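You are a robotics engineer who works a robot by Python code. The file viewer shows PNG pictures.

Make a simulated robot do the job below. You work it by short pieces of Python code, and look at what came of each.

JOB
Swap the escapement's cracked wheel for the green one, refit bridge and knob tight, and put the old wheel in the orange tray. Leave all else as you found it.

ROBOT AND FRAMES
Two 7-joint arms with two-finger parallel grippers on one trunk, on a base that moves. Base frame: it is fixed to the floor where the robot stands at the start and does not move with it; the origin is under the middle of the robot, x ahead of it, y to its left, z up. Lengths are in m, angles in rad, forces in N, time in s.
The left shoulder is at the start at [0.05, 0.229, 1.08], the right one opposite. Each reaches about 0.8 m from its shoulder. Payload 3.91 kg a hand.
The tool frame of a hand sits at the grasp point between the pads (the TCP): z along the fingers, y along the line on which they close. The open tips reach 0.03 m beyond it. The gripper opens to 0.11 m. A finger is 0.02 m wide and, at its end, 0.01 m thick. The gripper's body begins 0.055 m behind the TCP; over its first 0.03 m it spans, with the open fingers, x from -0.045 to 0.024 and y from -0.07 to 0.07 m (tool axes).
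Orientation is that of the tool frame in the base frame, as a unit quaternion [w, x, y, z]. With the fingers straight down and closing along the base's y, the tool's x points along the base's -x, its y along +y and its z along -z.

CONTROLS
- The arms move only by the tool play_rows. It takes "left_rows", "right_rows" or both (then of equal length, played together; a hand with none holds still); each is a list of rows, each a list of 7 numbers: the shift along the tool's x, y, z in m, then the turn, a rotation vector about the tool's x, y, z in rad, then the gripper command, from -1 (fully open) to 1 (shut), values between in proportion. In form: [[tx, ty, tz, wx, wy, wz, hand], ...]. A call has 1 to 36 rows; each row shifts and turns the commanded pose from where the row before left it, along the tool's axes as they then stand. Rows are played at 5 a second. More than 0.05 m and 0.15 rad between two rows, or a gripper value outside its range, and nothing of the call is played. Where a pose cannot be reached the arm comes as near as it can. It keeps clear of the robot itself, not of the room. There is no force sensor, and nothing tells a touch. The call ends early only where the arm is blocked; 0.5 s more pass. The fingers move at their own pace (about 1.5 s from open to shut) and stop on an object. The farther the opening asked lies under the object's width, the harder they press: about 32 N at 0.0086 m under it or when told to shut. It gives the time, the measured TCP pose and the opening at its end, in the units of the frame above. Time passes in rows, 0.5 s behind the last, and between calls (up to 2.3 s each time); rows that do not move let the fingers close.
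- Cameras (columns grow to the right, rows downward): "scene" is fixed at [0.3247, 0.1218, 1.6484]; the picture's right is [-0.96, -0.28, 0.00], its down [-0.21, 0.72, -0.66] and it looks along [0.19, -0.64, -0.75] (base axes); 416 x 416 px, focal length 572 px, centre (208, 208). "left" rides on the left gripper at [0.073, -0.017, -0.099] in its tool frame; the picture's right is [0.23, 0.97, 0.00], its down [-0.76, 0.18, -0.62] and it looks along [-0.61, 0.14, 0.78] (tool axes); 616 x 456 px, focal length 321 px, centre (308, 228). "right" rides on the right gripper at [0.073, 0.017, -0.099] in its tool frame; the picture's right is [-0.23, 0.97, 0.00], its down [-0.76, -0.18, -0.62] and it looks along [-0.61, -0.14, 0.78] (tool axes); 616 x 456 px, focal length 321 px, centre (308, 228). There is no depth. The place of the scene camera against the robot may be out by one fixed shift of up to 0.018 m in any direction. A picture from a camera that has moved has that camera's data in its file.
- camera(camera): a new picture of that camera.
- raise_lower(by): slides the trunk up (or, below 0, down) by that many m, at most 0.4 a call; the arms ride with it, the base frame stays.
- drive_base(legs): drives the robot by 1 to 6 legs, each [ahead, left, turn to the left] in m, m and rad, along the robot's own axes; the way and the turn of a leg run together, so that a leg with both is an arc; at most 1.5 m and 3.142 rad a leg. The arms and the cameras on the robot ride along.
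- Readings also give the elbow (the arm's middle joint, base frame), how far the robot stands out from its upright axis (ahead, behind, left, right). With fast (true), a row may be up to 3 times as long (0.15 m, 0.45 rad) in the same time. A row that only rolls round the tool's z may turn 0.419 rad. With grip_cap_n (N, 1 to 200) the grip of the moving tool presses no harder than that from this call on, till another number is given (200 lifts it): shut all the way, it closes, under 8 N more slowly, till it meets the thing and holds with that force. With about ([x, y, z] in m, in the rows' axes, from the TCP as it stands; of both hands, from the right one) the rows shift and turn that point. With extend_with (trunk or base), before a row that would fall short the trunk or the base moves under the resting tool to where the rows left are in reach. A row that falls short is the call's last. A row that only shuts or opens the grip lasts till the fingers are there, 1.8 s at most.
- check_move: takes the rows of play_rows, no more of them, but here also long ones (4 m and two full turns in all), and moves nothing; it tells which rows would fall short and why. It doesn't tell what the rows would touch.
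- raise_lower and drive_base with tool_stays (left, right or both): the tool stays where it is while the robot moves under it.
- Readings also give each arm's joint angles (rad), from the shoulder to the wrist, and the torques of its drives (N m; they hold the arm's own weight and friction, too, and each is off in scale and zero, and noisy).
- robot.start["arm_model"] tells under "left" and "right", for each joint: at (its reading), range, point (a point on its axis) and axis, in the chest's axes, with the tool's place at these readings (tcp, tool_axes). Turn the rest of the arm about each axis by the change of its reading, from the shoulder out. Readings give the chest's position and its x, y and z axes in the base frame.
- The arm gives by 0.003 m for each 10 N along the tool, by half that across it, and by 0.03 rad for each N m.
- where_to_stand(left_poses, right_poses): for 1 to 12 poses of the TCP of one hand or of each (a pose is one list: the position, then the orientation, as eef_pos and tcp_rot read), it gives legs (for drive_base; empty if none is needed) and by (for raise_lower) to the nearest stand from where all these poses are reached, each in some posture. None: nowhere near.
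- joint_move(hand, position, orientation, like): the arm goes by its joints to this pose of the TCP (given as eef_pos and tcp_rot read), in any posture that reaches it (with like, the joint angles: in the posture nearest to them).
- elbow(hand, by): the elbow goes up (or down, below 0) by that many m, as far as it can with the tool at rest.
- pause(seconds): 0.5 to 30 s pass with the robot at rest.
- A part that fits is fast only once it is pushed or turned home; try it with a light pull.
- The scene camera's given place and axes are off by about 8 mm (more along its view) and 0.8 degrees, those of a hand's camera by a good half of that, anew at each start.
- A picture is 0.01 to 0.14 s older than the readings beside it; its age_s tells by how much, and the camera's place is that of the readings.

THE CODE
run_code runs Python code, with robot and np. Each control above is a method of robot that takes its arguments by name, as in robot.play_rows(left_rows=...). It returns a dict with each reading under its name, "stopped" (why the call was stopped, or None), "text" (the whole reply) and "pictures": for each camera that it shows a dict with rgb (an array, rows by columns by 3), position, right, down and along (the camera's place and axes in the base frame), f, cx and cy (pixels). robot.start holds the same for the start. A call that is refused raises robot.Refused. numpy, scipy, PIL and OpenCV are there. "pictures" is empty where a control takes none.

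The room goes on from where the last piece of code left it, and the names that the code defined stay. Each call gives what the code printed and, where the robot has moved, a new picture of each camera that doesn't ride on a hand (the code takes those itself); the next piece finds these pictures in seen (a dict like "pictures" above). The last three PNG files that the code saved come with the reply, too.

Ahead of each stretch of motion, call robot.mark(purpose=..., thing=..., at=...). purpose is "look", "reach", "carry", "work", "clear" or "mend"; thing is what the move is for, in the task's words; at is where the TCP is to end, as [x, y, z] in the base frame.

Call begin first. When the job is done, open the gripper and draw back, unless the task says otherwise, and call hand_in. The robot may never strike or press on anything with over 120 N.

Request:
begin()

```text
The code runs in /workdir/runs/start0.
time: 0.0
left_eef_pos: [0.4159, -0.005, 1.1164]
left_tcp_rot: [0.0, 0.0, 1.0, 0.0]
left_opening: 0.11
left_joint angles: [1.915, 0.164, -1.278, 1.41, -1.269, 1.955, -1.785]
left_joint torques: [17.74, 0.85, 7.41, -0.41, 0.17, 0.16, -0.08]
left_elbow: [0.3396, 0.2584, 1.1867]
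right_eef_pos: [0.3196, -0.3587, 1.0396]
right_tcp_rot: [0.0, 0.001, 1.0, 0.0]
right_opening: 0.11
right_joint angles: [0.005, 1.913, 0.34, 2.115, -1.1, 1.67, -2.515]
right_joint torques: [5.25, 8.95, 4.87, -3.09, 0.07, 0.08, 0.02]
right_elbow: [0.067, -0.5192, 1.1898]
trunk travel left (down, up): [-0.3, 0.203]
robot x, y, heading: [-0.0016, 0.0, -0.001]
stands out: [0.461, 0.295, 0.326, 0.591]
chest position: [-0.0003, 0.0008, 1.0797]
chest axes: [[1.0, 0.0, 0.0], [0.0, 1.0, 0.0], [0.0, 0.0, 1.0]]
at 0 s; pictures: scene
```

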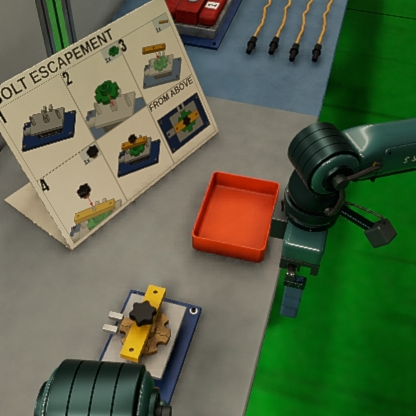

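```python
import numpy as np, cv2
from PIL import Image
print(robot.start.keys())
for k,v in robot.start.items():
    if k not in('pictures','text'): print(k, v)
def save(p,name,s=1):
    im=Image.fromarray(p['rgb'])
    if s!=1: im=im.resize((int(im.width*s),int(im.height*s)),Image.LANCZOS)
    im.save(name)
P={}
for c in ['scene','left','right']:
    r=robot.camera(camera=c)
    p=r['pictures'][c]; P[c]=p
    print(c,{k:v for k,v in p.items() if k!='rgb'})
    save(p,c+'.png',3 if c=='scene' else 2)
```

```text
dict_keys(['stopped', 'text', 'time', 'left_eef_pos', 'left_tcp_rot', 'left_opening', 'left_joint angles', 'left_joint torques', 'left_elbow', 'right_eef_pos', 'right_tcp_rot', 'right_opening', 'right_joint angles', 'right_joint torques', 'right_elbow', 'trunk travel left (down, up)', 'robot x, y, heading', 'stands out', 'chest position', 'chest axes', 'pictures', 'arm_model'])
stopped None
time 0.0
left_eef_pos [0.4159, -0.005, 1.1164]
left_tcp_rot [0.0, 0.0, 1.0, 0.0]
left_opening 0.11
left_joint angles [1.915, 0.164, -1.278, 1.41, -1.269, 1.955, -1.785]
left_joint torques [17.74, 0.85, 7.41, -0.41, 0.17, 0.16, -0.08]
left_elbow [0.3396, 0.2584, 1.1867]
right_eef_pos [0.3196, -0.3587, 1.0396]
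right_tcp_rot [0.0, 0.001, 1.0, 0.0]
right_opening 0.11
right_joint angles [0.005, 1.913, 0.34, 2.115, -1.1, 1.67, -2.515]
right_joint torques [5.25, 8.95, 4.87, -3.09, 0.07, 0.08, 0.02]
right_elbow [0.067, -0.5192, 1.1898]
trunk travel left (down, up) [-0.3, 0.203]
robot x, y, heading [-0.0016, 0.0, -0.001]
stands out [0.461, 0.295, 0.326, 0.591]
chest position [-0.0003, 0.0008, 1.0797]
chest axes [[1.0, 0.0, 0.0], [0.0, 1.0, 0.0], [0.0, 0.0, 1.0]]
arm_model {'left': {'at': [1.9141, 0.16389, -1.27723, 1.41023, -1.26868, 1.9539, -1.78565], 'range': [[-1.15192, 2.96706], [-0.40143, 2.56563], [-2.56563, 2.56563], [0.03491, 2.51327], [-2.86234, 2.86234], [-2.00713, 2.00713], [-3.00197, 3.00197]], 'point': [[0.05, 0.1646, 0.0], [0.05, 0.229, 0.0], [0.1364, 0.2442, 0.0309], [0.339, 0.2607, 0.1095], [0.3761, 0.18, 0.1509], [0.4164, -0.0049, 0.2272], [0.4164, -0.0049, 0.1722]], 'axis': [[0.0, -1.0, 0.0], [-0.3366, 0.0, 0.9416], [-0.929, -0.1632, -0.3321], [0.3667, -0.2854, -0.8855], [-0.1976, 0.9062, -0.3739], [0.9771, 0.213, -0.0001], [0.0001, 0.0001, 1.0]], 'slides': [False, False, False, False, False, False, False], 'tcp': [0.4164, -0.0049, 0.0372], 'tool_axes': [[-1.0, 0.0002, 0.0001], [0.0002, 1.0, -0.0001], [-0.0001, -0.0001, -1.0]]}, 'right': {'at': [0.00506, 1.91306, 0.33999, 2.11534, -1.09903, 1.66993, -2.51467], 'range': [[-1.15192, 2.96706], [-0.40143, 2.56563], [-2.56563, 2.56563], [0.03491, 2.51327], [-2.86234, 2.86234], [-2.00713, 2.00713], [-3.00197, 3.00197]], 'point': [[0.05, -0.1646, 0.0], [0.05, -0.229, 0.0], [0.0498, -0.3166, 0.0312], [0.0683, -0.5188, 0.1104], [0.1554, -0.4777, 0.129], [0.3198, -0.3586, 0.1491], [0.3198, -0.3586, 0.0941]], 'axis': [[0.0, -1.0, 0.0], [-1.0, 0.0, -0.005], [-0.0017, -0.942, 0.3356], [-0.338, 0.3164, 0.8864], [0.8059, 0.5837, 0.0989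], [-0.5866, 0.8099, 0.0], [0.0, 0.0, -1.0]], 'slides': [False, False, False, False, False, False, False], 'tcp': [0.3198, -0.3586, -0.0409], 'tool_axes': [[-1.0, 0.0, 0.0], [0.0, 1.0, 0.0], [0.0, 0.0, -1.0]]}}
scene {'position': array([0.3247, 0.1218, 1.6484]), 'right': array([-0.9595, -0.2819,  0.    ]), 'down': array([-0.2107,  0.7172, -0.6643]), 'along': array([ 0.1872, -0.6373, -0.7475]), 'f': 571.5, 'cx': 208.0, 'cy': 208.0, 'age_s': 0.038}
left {'position': array([ 0.3425, -0.0212,  1.2157]), 'right': array([-2.270e-01,  9.739e-01,  2.000e-04]), 'down': array([0.761 , 0.1773, 0.624 ]), 'along': array([ 0.6077,  0.1418, -0.7814]), 'f': 321.3, 'cx': 308.0, 'cy': 228.0, 'age_s': 0.031}
right {'position': array([ 0.2464, -0.3402,  1.1381]), 'right': array([ 0.2279,  0.9736, -0.001 ]), 'down': array([ 0.7608, -0.1774,  0.6243]), 'along': array([ 0.6077, -0.1431, -0.7811]), 'f': 321.3, 'cx': 308.0, 'cy': 228.0, 'age_s': 0.028}
at 0 s; pictures: scene.png, left.png, right.png
```

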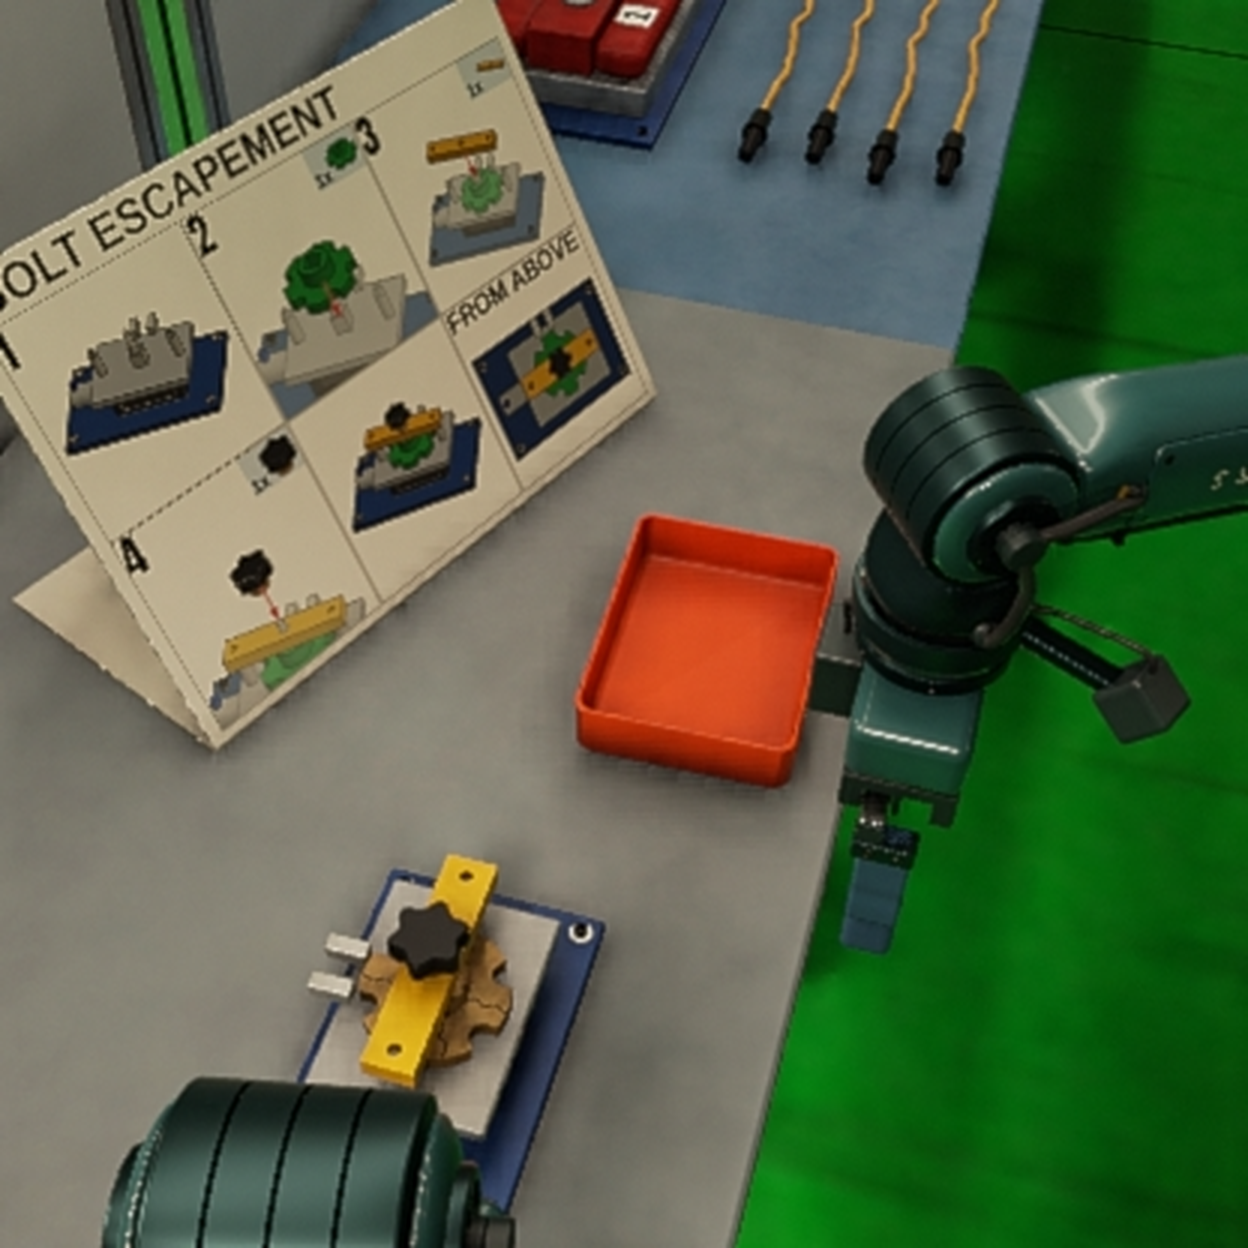

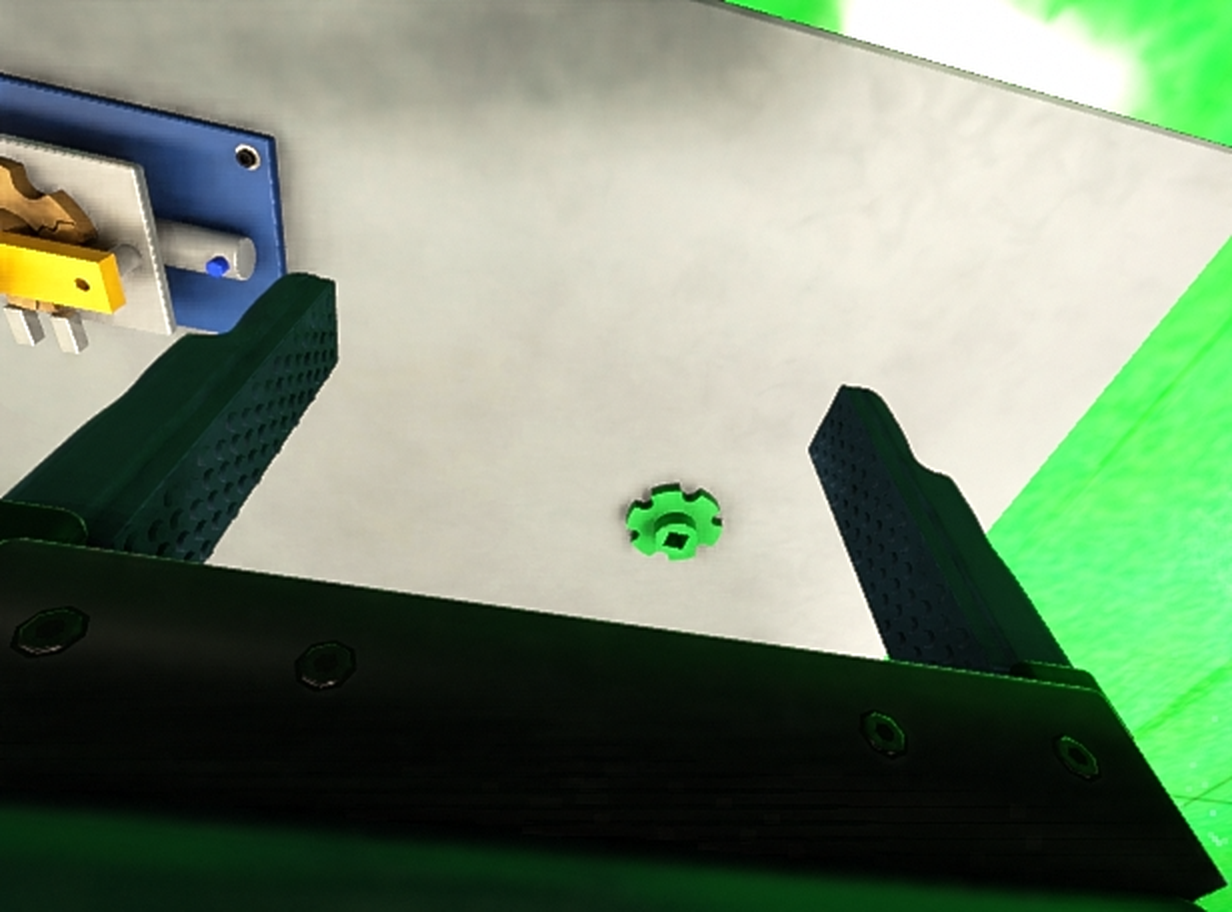

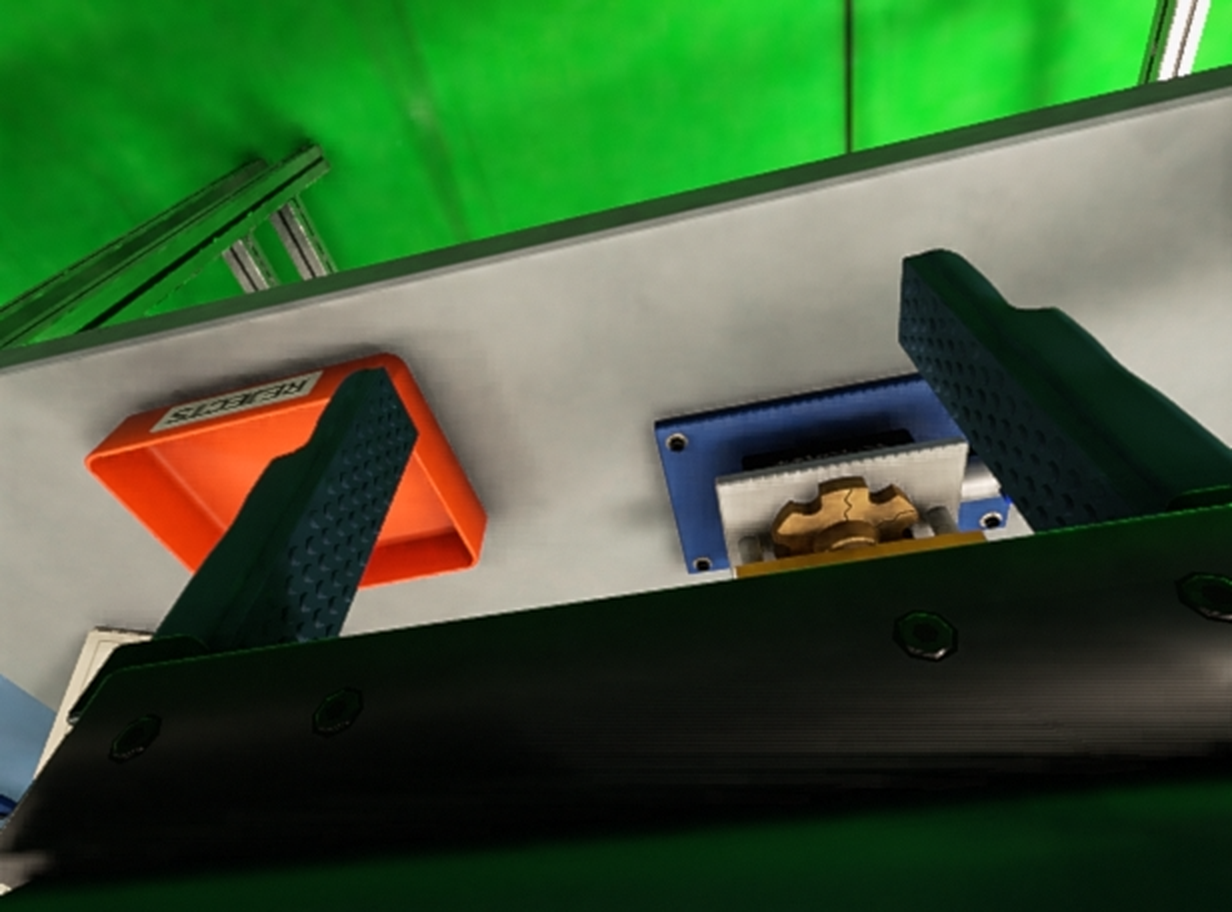

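```python
def crop(p,box,name,s=6):
    im=Image.fromarray(p['rgb']).crop(box)
    im=im.resize((int(im.width*s),int(im.height*s)),Image.BICUBIC); im.save(name)
# rectify card
src=np.float32([[0,87],[165,-5],[219,132],[72,250]])
im=P['scene']['rgb']
src=np.float32([[-18,95],[162,-6],[219,132],[72,250]])
H=cv2.getPerspectiveTransform(src,np.float32([[0,0],[1500,0],[1500,1100],[0,1100]]))
Image.fromarray(cv2.warpPerspective(im,H,(1500,1100),flags=cv2.INTER_CUBIC)).save('card.png')
crop(P['scene'],(90,275,210,410),'esc.png',8)
crop(P['left'],(0,30,160,190),'escl.png',7)
```

```text
at 0 s; pictures: card.png, esc.png, escl.png
```

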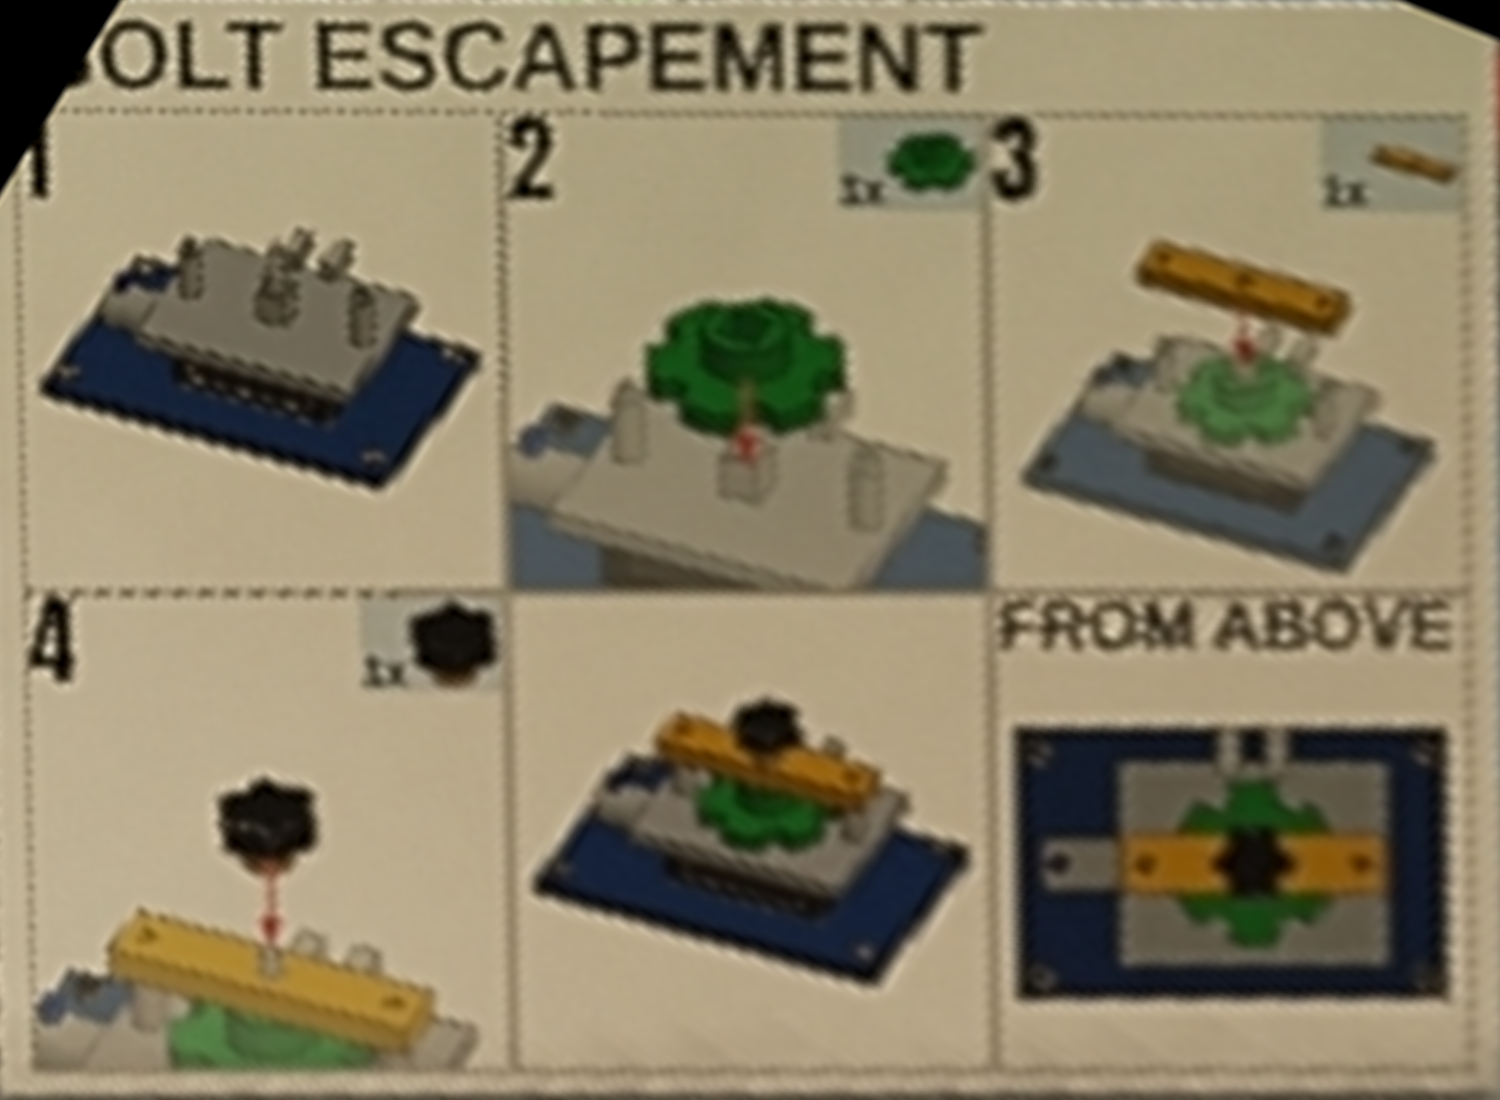

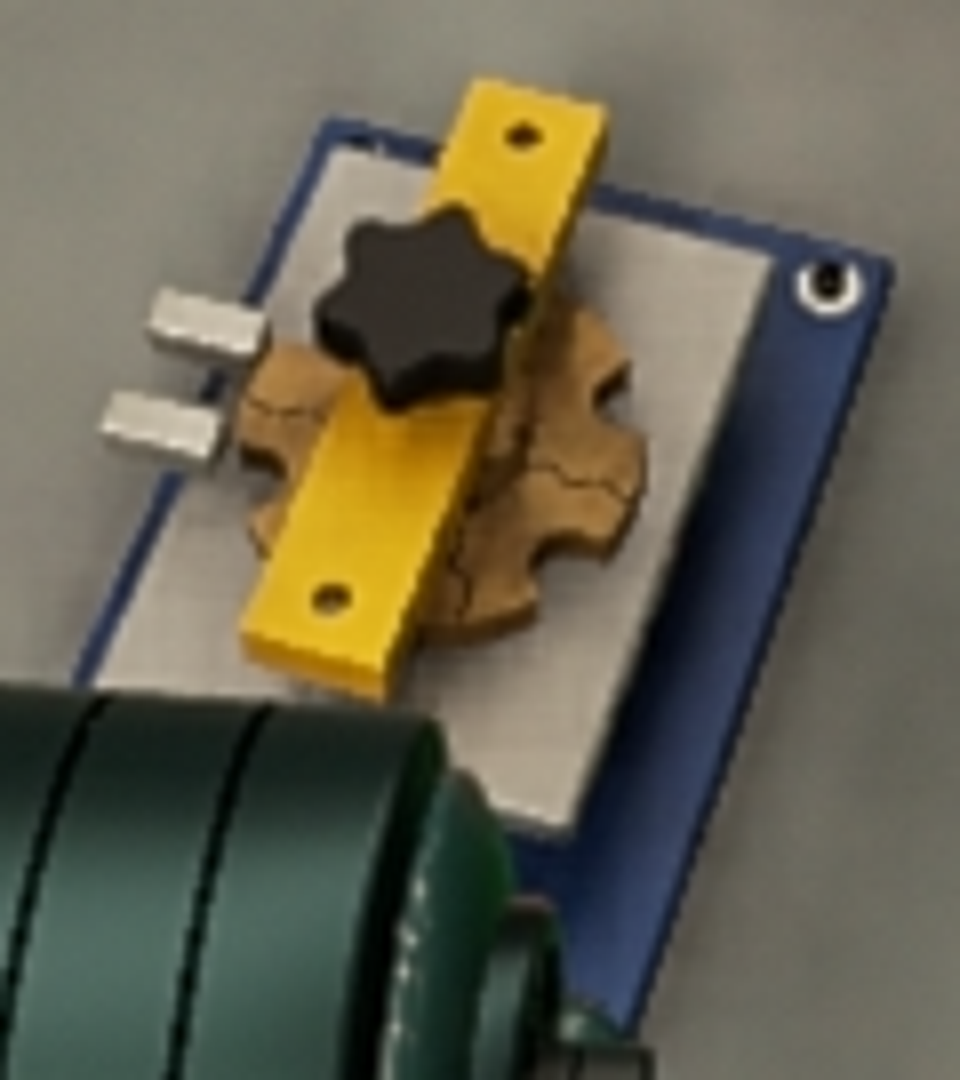

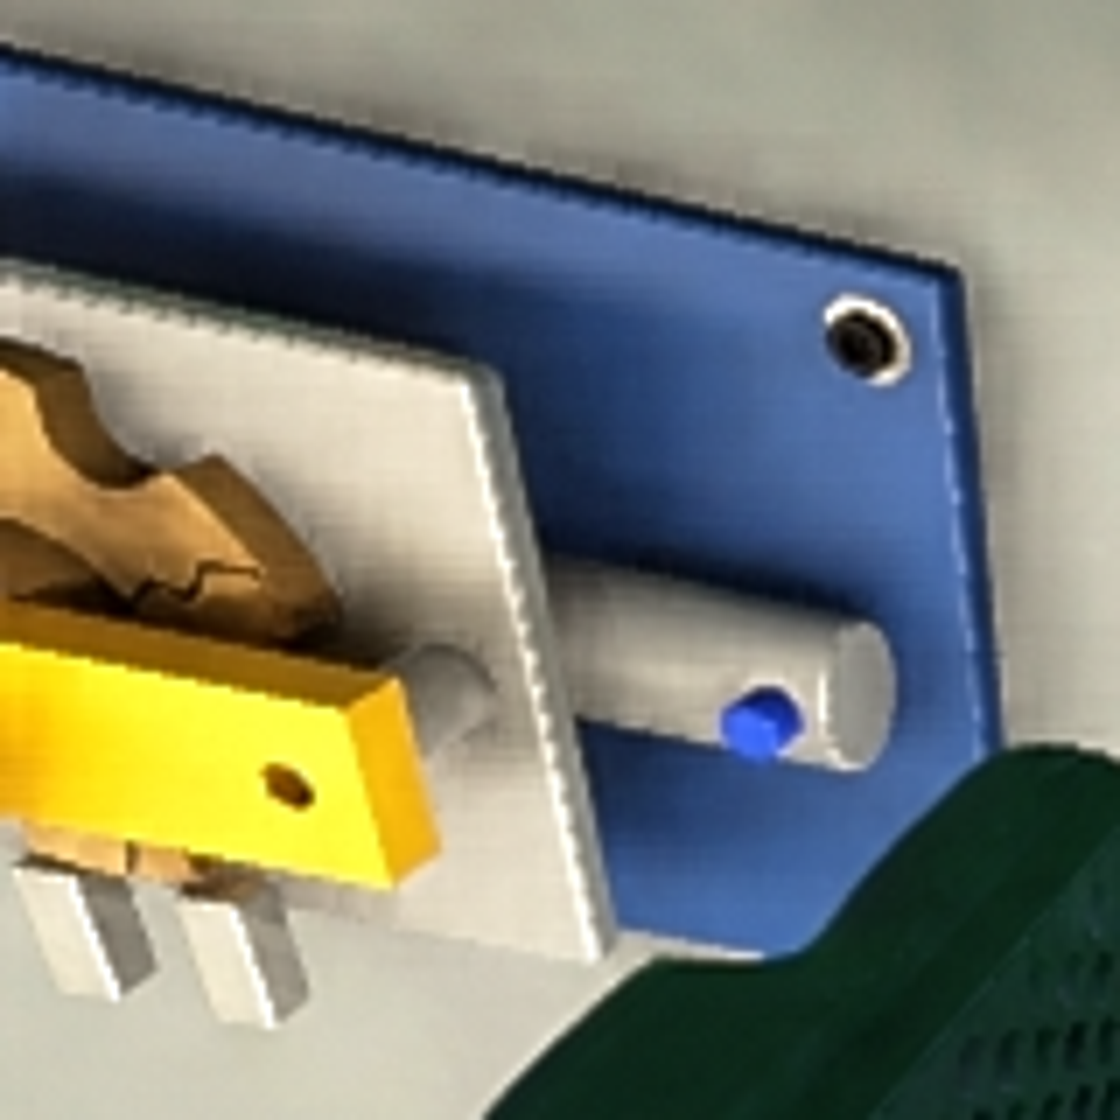

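```python
def ray(p,u,v):
    d=np.array(p['along'])+np.array(p['right'])*(u-p['cx'])/p['f']+np.array(p['down'])*(v-p['cy'])/p['f']
    return np.array(p['position']),d/np.linalg.norm(d)
def onz(p,u,v,z):
    o,d=ray(p,u,v); return o+d*(z-o[2])/d[2]
def proj(p,X):
    d=np.array(X)-np.array(p['position']); z=d@np.array(p['along'])
    return np.stack([p['cx']+p['f']*(d@np.array(p['right']))/z,p['cy']+p['f']*(d@np.array(p['down']))/z],-1)
def tri(*obs):
    A=np.zeros((3,3));b=np.zeros(3);R=[]
    for p,u,v in obs:
        o,d=ray(p,u,v);M=np.eye(3)-np.outer(d,d);A+=M;b+=M@o;R.append((o,d))
    X=np.linalg.solve(A,b)
    return X,[round(float(np.linalg.norm(np.cross(X-o,d))),4) for o,d in R]
np.set_printoptions(precision=4,suppress=True)
S,L,Rr=P['scene'],P['left'],P['right']
print('bridge hole +y',tri((S,90+329/8,275+598/8),(L,288/7,30+786/7)))
print('screw near -y',tri((S,90+829/8,275+287/8),(Rr,677/2,442/2)))
print('plate corner near +y',tri((S,90+570/8,275+828/8),(L,468/7,30+378/7),(Rr,966/2,444/2)))
print('plate corner near -y',tri((S,90+773/8,275+258/8),(Rr,717/2,481/2)))
print('bridge corner near +y',tri((S,90+385/8,275+668/8),(L,345/7,30+708/7)))
print('bridge corner far +y',tri((S,90+243/8,275+632/8),(L,392/7,30+888/7)))
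print('tray corner',tri((S,835/3,548/3),(Rr,87/2,461/2)))
crop(P['right'],(310,170,530,300),'escr.png',6)
crop(P['left'],(300,230,375,295),'gw.png',14)
```

```text
bridge hole +y (array([ 0.5209, -0.2154,  0.9425]), [0.0135, 0.0135])
screw near -y (array([ 0.4912, -0.3583,  0.8193]), [0.001, 0.001])
plate corner near +y (array([ 0.4815, -0.2145,  0.884 ]), [0.0142, 0.0141, 0.004])
plate corner near -y (array([ 0.4959, -0.3389,  0.8573]), [0.0003, 0.0003])
bridge corner near +y (array([ 0.507 , -0.2049,  0.944 ]), [0.013, 0.013])
bridge corner far +y (array([ 0.5344, -0.2076,  0.9393]), [0.0135, 0.0135])
tray corner (array([ 0.4091, -0.6836,  0.8424]), [0.0119, 0.0119])
at 0 s; pictures: escr.png, gw.png
```

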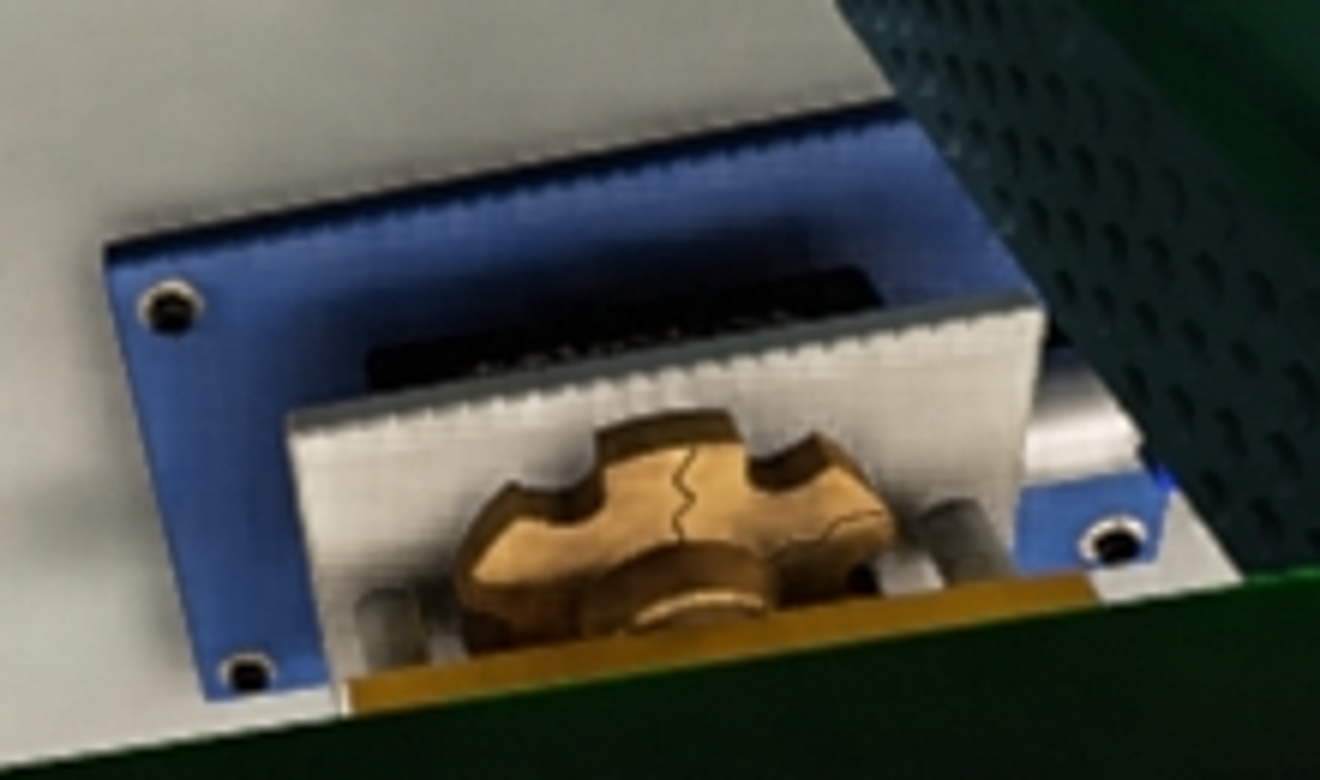

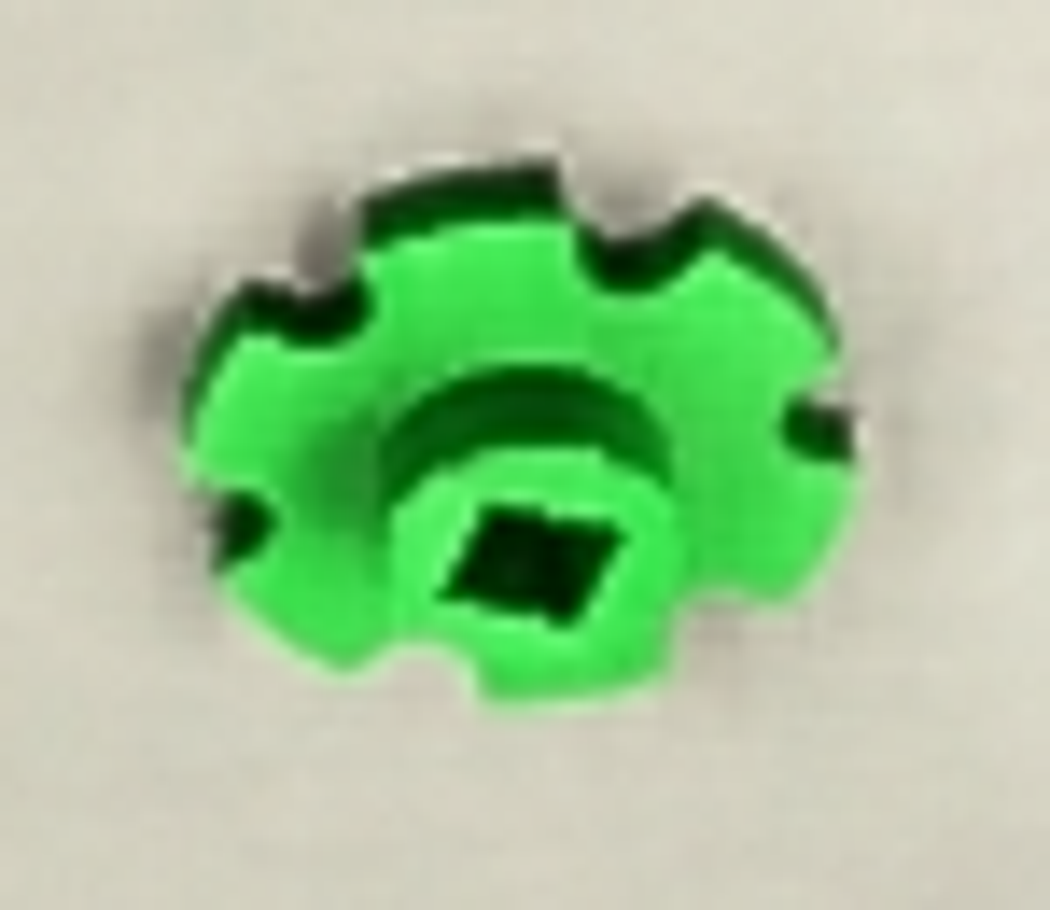

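```python
print('plate corner near +y',tri((L,468/7,30+378/7),(Rr,310+1040/6,170+312/6)))
for z in (0.80,0.82,0.84,0.86):
    print(z,'screw near+y L',onz(L,866/7,30+341/7,z),'screw near-y R',onz(Rr,310+170/6,170+308/6,z),'screw far-y R',onz(Rr,310+247/6,170+672/6,z),'screw far+y R',onz(Rr,310+1113/6,170+542/6,z))
    print('   scene screw',onz(S,90+829/8,275+287/8,z),' green',onz(L,300+520/14,230+440/14,z))
    print('   table edge L',onz(L,700/2,0,z),onz(L,1230/2,148/2,z),'R',onz(Rr,0,372/2,z),onz(Rr,1230/2,88/2,z),'S',onz(S,730/3,1246/3,z),onz(S,953/3,348/3,z))
    print('   base near edge L',onz(L,0,30+58/7,z),onz(L,945/7,30+283/7,z),'R',onz(Rr,310+108/6,170+265/6,z),onz(Rr,310+905/6,170+122/6,z))
```

```text
plate corner near +y (array([ 0.4708, -0.2206,  0.8952]), [0.0037, 0.0037])
0.8 screw near+y L [ 0.4916 -0.2149  0.8   ] screw near-y R [ 0.5076 -0.3604  0.8   ] screw far-y R [ 0.6294 -0.3613  0.8   ] screw far+y R [ 0.6308 -0.1487  0.8   ]
   scene screw [ 0.4944 -0.3685  0.8   ]  green [0.7291 0.123  0.8   ]
   table edge L [0.3554 0.0275 0.8   ] [0.3525 0.3587 0.8   ] R [ 0.3601 -0.7534  0.8   ] [ 0.362  -0.0765  0.8   ] S [ 0.3688 -0.2168  0.8   ] [ 0.3737 -0.9468  0.8   ]
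   base near edge L [ 0.4784 -0.3452  0.8   ] [ 0.4789 -0.2007  0.8   ] R [ 0.4929 -0.3715  0.8   ] [ 0.4944 -0.2054  0.8   ]
0.82 screw near+y L [ 0.4844 -0.2056  0.82  ] screw near-y R [ 0.4921 -0.3592  0.82  ] screw far-y R [ 0.6068 -0.36    0.82  ] screw far+y R [ 0.608 -0.16   0.82 ]
   scene screw [ 0.4904 -0.357   0.82  ]  green [0.7105 0.1161 0.82  ]
   table edge L [0.3548 0.0251 0.82  ] [0.352  0.3405 0.82  ] R [ 0.3534 -0.729   0.82  ] [ 0.3552 -0.0921  0.82  ] S [ 0.3678 -0.2088  0.82  ] [ 0.3725 -0.9217  0.82  ]
   base near edge L [ 0.4719 -0.3297  0.82  ] [ 0.4723 -0.192   0.82  ] R [ 0.4783 -0.3697  0.82  ] [ 0.4797 -0.2134  0.82  ]
0.84 screw near+y L [ 0.4773 -0.1962  0.84  ] screw near-y R [ 0.4767 -0.358   0.84  ] screw far-y R [ 0.5841 -0.3588  0.84  ] screw far+y R [ 0.5853 -0.1713  0.84  ]
   scene screw [ 0.4864 -0.3454  0.84  ]  green [0.6919 0.1092 0.84  ]
   table edge L [0.3542 0.0228 0.84  ] [0.3516 0.3222 0.84  ] R [ 0.3466 -0.7045  0.84  ] [ 0.3484 -0.1077  0.84  ] S [ 0.3668 -0.2009  0.84  ] [ 0.3714 -0.8965  0.84  ]
   base near edge L [ 0.4653 -0.3141  0.84  ] [ 0.4657 -0.1834  0.84  ] R [ 0.4637 -0.3678  0.84  ] [ 0.465  -0.2213  0.84  ]
0.86 screw near+y L [ 0.4701 -0.1869  0.86  ] screw near-y R [ 0.4612 -0.3568  0.86  ] screw far-y R [ 0.5615 -0.3575  0.86  ] screw far+y R [ 0.5626 -0.1827  0.86  ]
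   scene screw [ 0.4824 -0.3338  0.86  ]  green [0.6733 0.1022 0.86  ]
   table edge L [0.3535 0.0204 0.86  ] [0.3511 0.3039 0.86  ] R [ 0.3399 -0.6801  0.86  ] [ 0.3415 -0.1233  0.86  ] S [ 0.3657 -0.1929  0.86  ] [ 0.3702 -0.8713  0.86  ]
   base near edge L [ 0.4588 -0.2985  0.86  ] [ 0.4592 -0.1748  0.86  ] R [ 0.4492 -0.366   0.86  ] [ 0.4504 -0.2293  0.86  ]
at 0 s; pictures: none, as the robot has not moved
```

```python
from scipy.spatial.transform import Rotation as Rot
def Rdown(yaw):  # yaw: CCW from above, 0 = start orientation
    return Rot.from_euler('z',yaw).as_matrix()@np.diag([-1.,1,-1])
def quat(R):
    q=Rot.from_matrix(R).as_quat(); return [float(q[3]),float(q[0]),float(q[1]),float(q[2])]
def q2R(q): return Rot.from_quat([q[1],q[2],q[3],q[0]]).as_matrix()
def pose(p,yaw): return [float(x) for x in p]+quat(Rdown(yaw))
r=robot.where_to_stand(left_poses=[pose((0.68,0.10,0.89),0),pose((0.68,0.10,1.0),0),pose((0.52,-0.27,0.93),-1.0),pose((0.52,-0.27,1.02),-1.0)],
   right_poses=[pose((0.52,-0.27,0.97),0),pose((0.52,-0.27,0.97),-1.57),pose((0.45,-0.58,0.9),0)])
print(r['text'])
for z in (0,0.1,0.2,0.3):
    print(z,'leg foot',onz(Rr,160,78,z),'bar',onz(Rr,150,125,z),'other',onz(Rr,590,20,z),onz(Rr,585,40,z),'floor limit',onz(Rr,400,82,z))
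for n,uv in dict(card1=(72,250),card2=(219,132),cardback=(5,200)).items(): print(n,onz(S,*uv,0.85))
for uv in [(215,172),(278,183),(263,250),(193,236)]: print('tray top',onz(S,*uv,0.885))
for uv in [(87/2,461/2),(392/2,356/2),(487/2,520/2),(472/2,567/2)]: print('tray R',onz(Rr,*uv,0.885),onz(Rr,*uv,0.85))
```

```text
legs: [[0.15, -0.15, 0.0]]
by: 0.0
0 leg foot [ 0.403  -0.8803  0.    ] bar [ 0.5385 -0.9959  0.    ] other [0.5488 0.4526 0.    ] [0.6026 0.4535 0.    ] floor limit [ 0.5961 -0.1091  0.    ]
0.1 leg foot [ 0.3893 -0.8328  0.1   ] bar [ 0.5129 -0.9382  0.1   ] other [0.5223 0.3829 0.1   ] [0.5713 0.3837 0.1   ] floor limit [ 0.5654 -0.1294  0.1   ]
0.2 leg foot [ 0.3755 -0.7854  0.2   ] bar [ 0.4872 -0.8806  0.2   ] other [0.4957 0.3133 0.2   ] [0.54  0.314 0.2  ] floor limit [ 0.5346 -0.1497  0.2   ]
0.3 leg foot [ 0.3617 -0.7379  0.3   ] bar [ 0.4615 -0.823   0.3   ] other [0.4691 0.2436 0.3   ] [0.5087 0.2443 0.3   ] floor limit [ 0.5039 -0.17    0.3   ]
card1 [ 0.7258 -0.3971  0.85  ]
card2 [ 0.563  -0.7722  0.85  ]
cardback [ 0.899 -0.47   0.85 ]
tray top [ 0.5289 -0.6203  0.885 ]
tray top [ 0.4085 -0.6254  0.885 ]
tray top [ 0.4008 -0.4646  0.885 ]
tray top [ 0.5224 -0.4603  0.885 ]
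tray R [ 0.3855 -0.649   0.885 ] [ 0.4047 -0.6917  0.85  ]
tray R [ 0.3646 -0.4713  0.885 ] [ 0.3809 -0.4895  0.85  ]
tray R [ 0.471  -0.4656  0.885 ] [ 0.502 -0.483  0.85 ]
tray R [ 0.5051 -0.4876  0.885 ] [ 0.5409 -0.508   0.85  ]
at 0 s; pictures: scene
```

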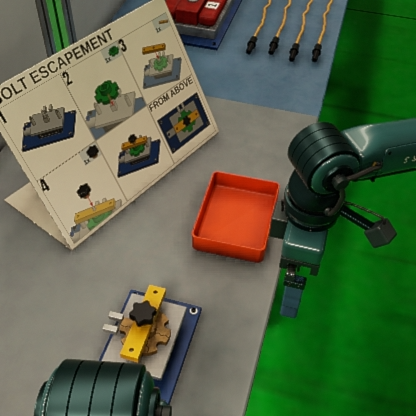

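```python
VIEWS=[]  # (name, cam, picture, tcp pos, tcp R)
def snap(c,name,s=2,fn=None):
    r=robot.camera(camera=c); p=dict(r['pictures'][c]); 
    if c!='scene':
        p['tcp']=np.array(r[c+'_eef_pos']); p['R']=q2R(r[c+'_tcp_rot']); p['open']=r[c+'_opening']; p['q']=r[c+'_joint angles']
    p['cam']=c; V[name]=p
    if s: save(p,fn or (name+'.png'),s)
    return p
V={}
snap('left','L0',0);snap('right','R0',0);snap('scene','S0',0)
def show(r):
    print('t',r['time'],'stopped',r['stopped'])
    for h in('left','right'):
        R=q2R(r[h+'_tcp_rot']); yaw=np.arctan2(-R[1,0],-R[0,0])
        print(h,np.array(r[h+'_eef_pos']),'yaw %.3f'%yaw,'tilt',R[:2,2],'open',r[h+'_opening'],'q',r[h+'_joint angles'],'elb',r[h+'_elbow'])
robot.mark(purpose='reach',thing='knob of the escapement',at=[0.43,-0.499,1.04])
r=robot.drive_base(legs=[[0.11,-0.14,0.0]])
print(r['text'])
snap('left','L1');snap('right','R1');
```

```text
Traceback (most recent call last):
  File "code6", line 11, in <module>
    snap('left','L0',0);snap('right','R0',0);snap('scene','S0',0)
    ~~~~^^^^^^^^^^^^^^^
  File "code6", line 6, in snap
    p['tcp']=np.array(r[c+'_eef_pos']); p['R']=q2R(r[c+'_tcp_rot']); p['open']=r[c+'_opening']; p['q']=r[c+'_joint angles']
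                      ~^^^^^^^^^^^^^^
KeyError: 'left_eef_pos'
at 0 s; pictures: none, as the robot has not moved
```

```python
LAST=robot.start
def snap(c,name,s=2,fn=None):
    r=robot.camera(camera=c); p=dict(r['pictures'][c]); 
    if c!='scene':
        r=LAST
        p['tcp']=np.array(r[c+'_eef_pos']); p['R']=q2R(r[c+'_tcp_rot']); p['open']=r[c+'_opening']; p['q']=r[c+'_joint angles']
    p['cam']=c; V[name]=p
    if s: save(p,fn or (name+'.png'),s)
    return p
V={}
snap('left','L0',0);snap('right','R0',0);snap('scene','S0',0)
def show(r):
    print('t',r['time'],'stopped',r['stopped'])
    for h in('left','right'):
        R=q2R(r[h+'_tcp_rot']); yaw=np.arctan2(-R[1,0],-R[0,0])
        print(h,np.array(r[h+'_eef_pos']),'yaw %.3f'%yaw,'tilt',R[:2,2],'open',r[h+'_opening'],'q',r[h+'_joint angles'],'elb',r[h+'_elbow'])
robot.mark(purpose='reach',thing='knob of the escapement',at=[0.43,-0.499,1.04])
LAST=r=robot.drive_base(legs=[[0.11,-0.14,0.0]])
print(r['text'])
snap('left','L1');snap('right','R1');
```

```text
time: 2.1
left_eef_pos: [0.5287, -0.1449, 1.1168]
left_tcp_rot: [0.0, 0.0, 1.0, 0.0]
left_opening: 0.11
left_joint angles: [1.915, 0.164, -1.278, 1.41, -1.269, 1.953, -1.785]
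left_joint torques: [17.22, 0.76, 7.47, -0.86, 0.1, 0.13, -0.03]
left_elbow: [0.4493, 0.1213, 1.1893]
right_eef_pos: [0.432, -0.4998, 1.0388]
right_tcp_rot: [0.0, 0.002, 1.0, 0.0]
right_opening: 0.11
right_joint angles: [0.005, 1.913, 0.34, 2.115, -1.1, 1.67, -2.515]
right_joint torques: [5.48, 9.38, 4.69, -3.22, 0.07, 0.09, 0.02]
right_elbow: [0.1796, -0.6572, 1.1874]
trunk travel left (down, up): [-0.3, 0.203]
robot x, y, heading: [0.116, -0.1407, 0.001]
stands out: [0.462, 0.295, 0.326, 0.591]
chest position: [0.1115, -0.1405, 1.0807]
chest axes: [[1.0, -0.0017, -0.0002], [0.0017, 1.0, 0.0003], [0.0002, -0.0003, 1.0]]
at 2 s; pictures: scene, L1.png, R1.png
```

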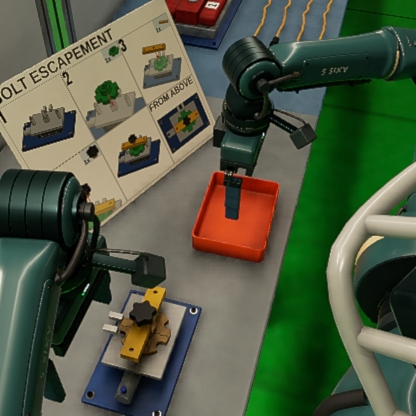

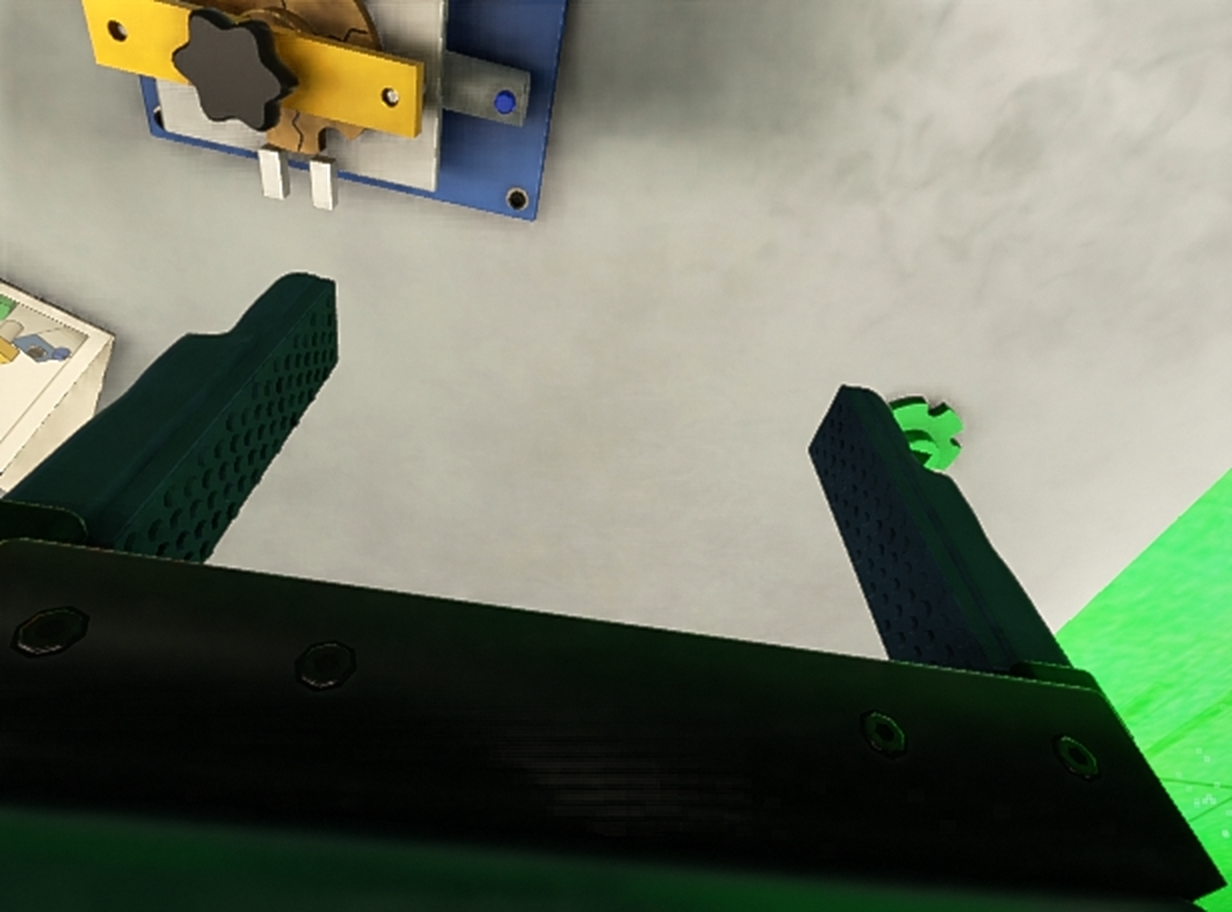

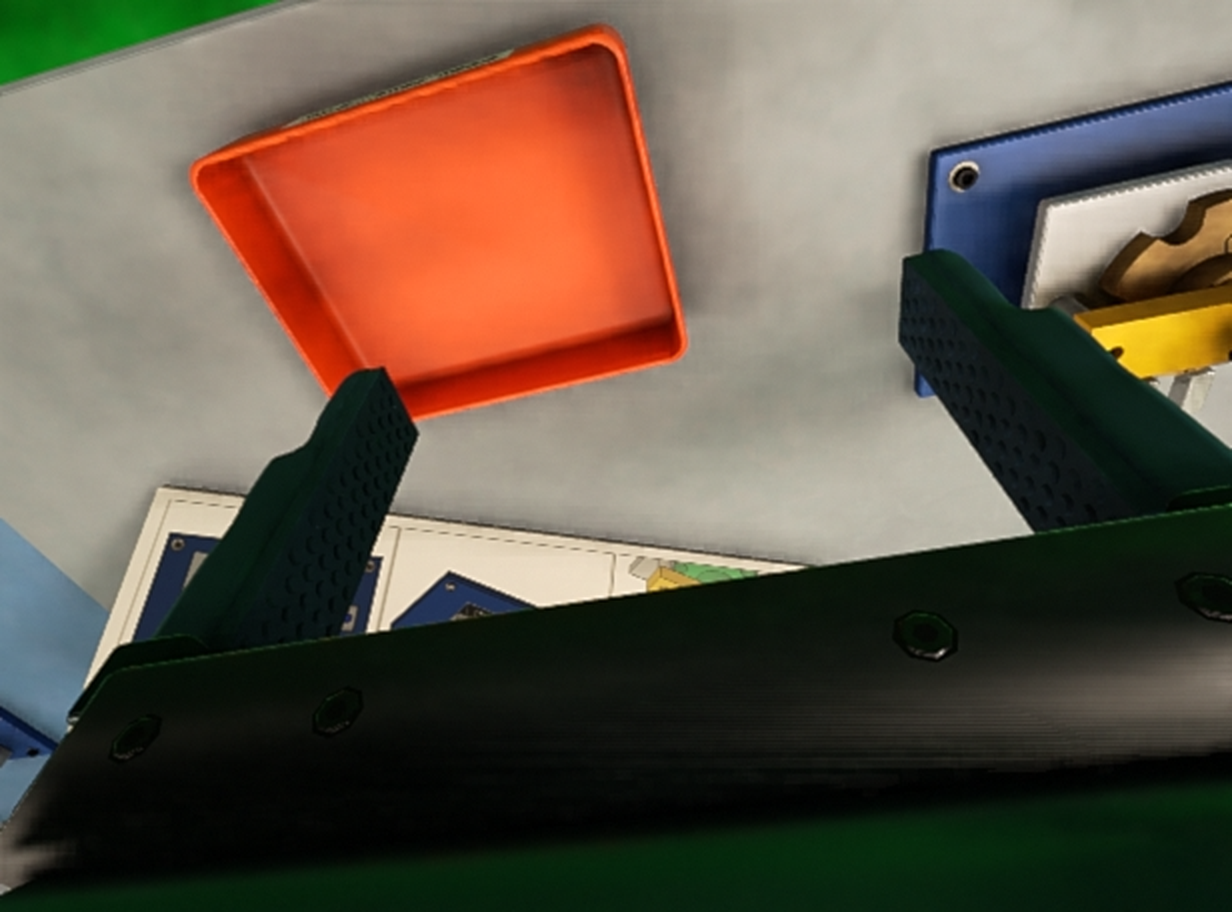

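```python
V['S1']=dict(seen['scene']); V['S1']['cam']='scene'
from PIL import ImageDraw
def gcrop(name,box,fn,s=6,gain=1.0,pts=None,step=10):
    p=V[name]; a=p['rgb'].astype(np.float32)
    if gain!=1: a=255*(a/255)**(1/gain)
    im=Image.fromarray(a.clip(0,255).astype(np.uint8)).crop(box)
    im=im.resize((im.width*s,im.height*s),Image.BICUBIC); d=ImageDraw.Draw(im)
    if pts is not None:
        for (u,v) in np.reshape(pts,(-1,2)):
            x,y=(u-box[0])*s,(v-box[1])*s; d.ellipse([x-2,y-2,x+2,y+2],fill=(255,0,255))
    im.save(fn)
gcrop('L1',(30,0,290,120),'a.png',6)
gcrop('R1',(446,30,616,220),'b.png',6)
gcrop('S1',(76,276,206,416),'c.png',8)
```

```text
at 2 s; pictures: a.png, b.png, c.png
```

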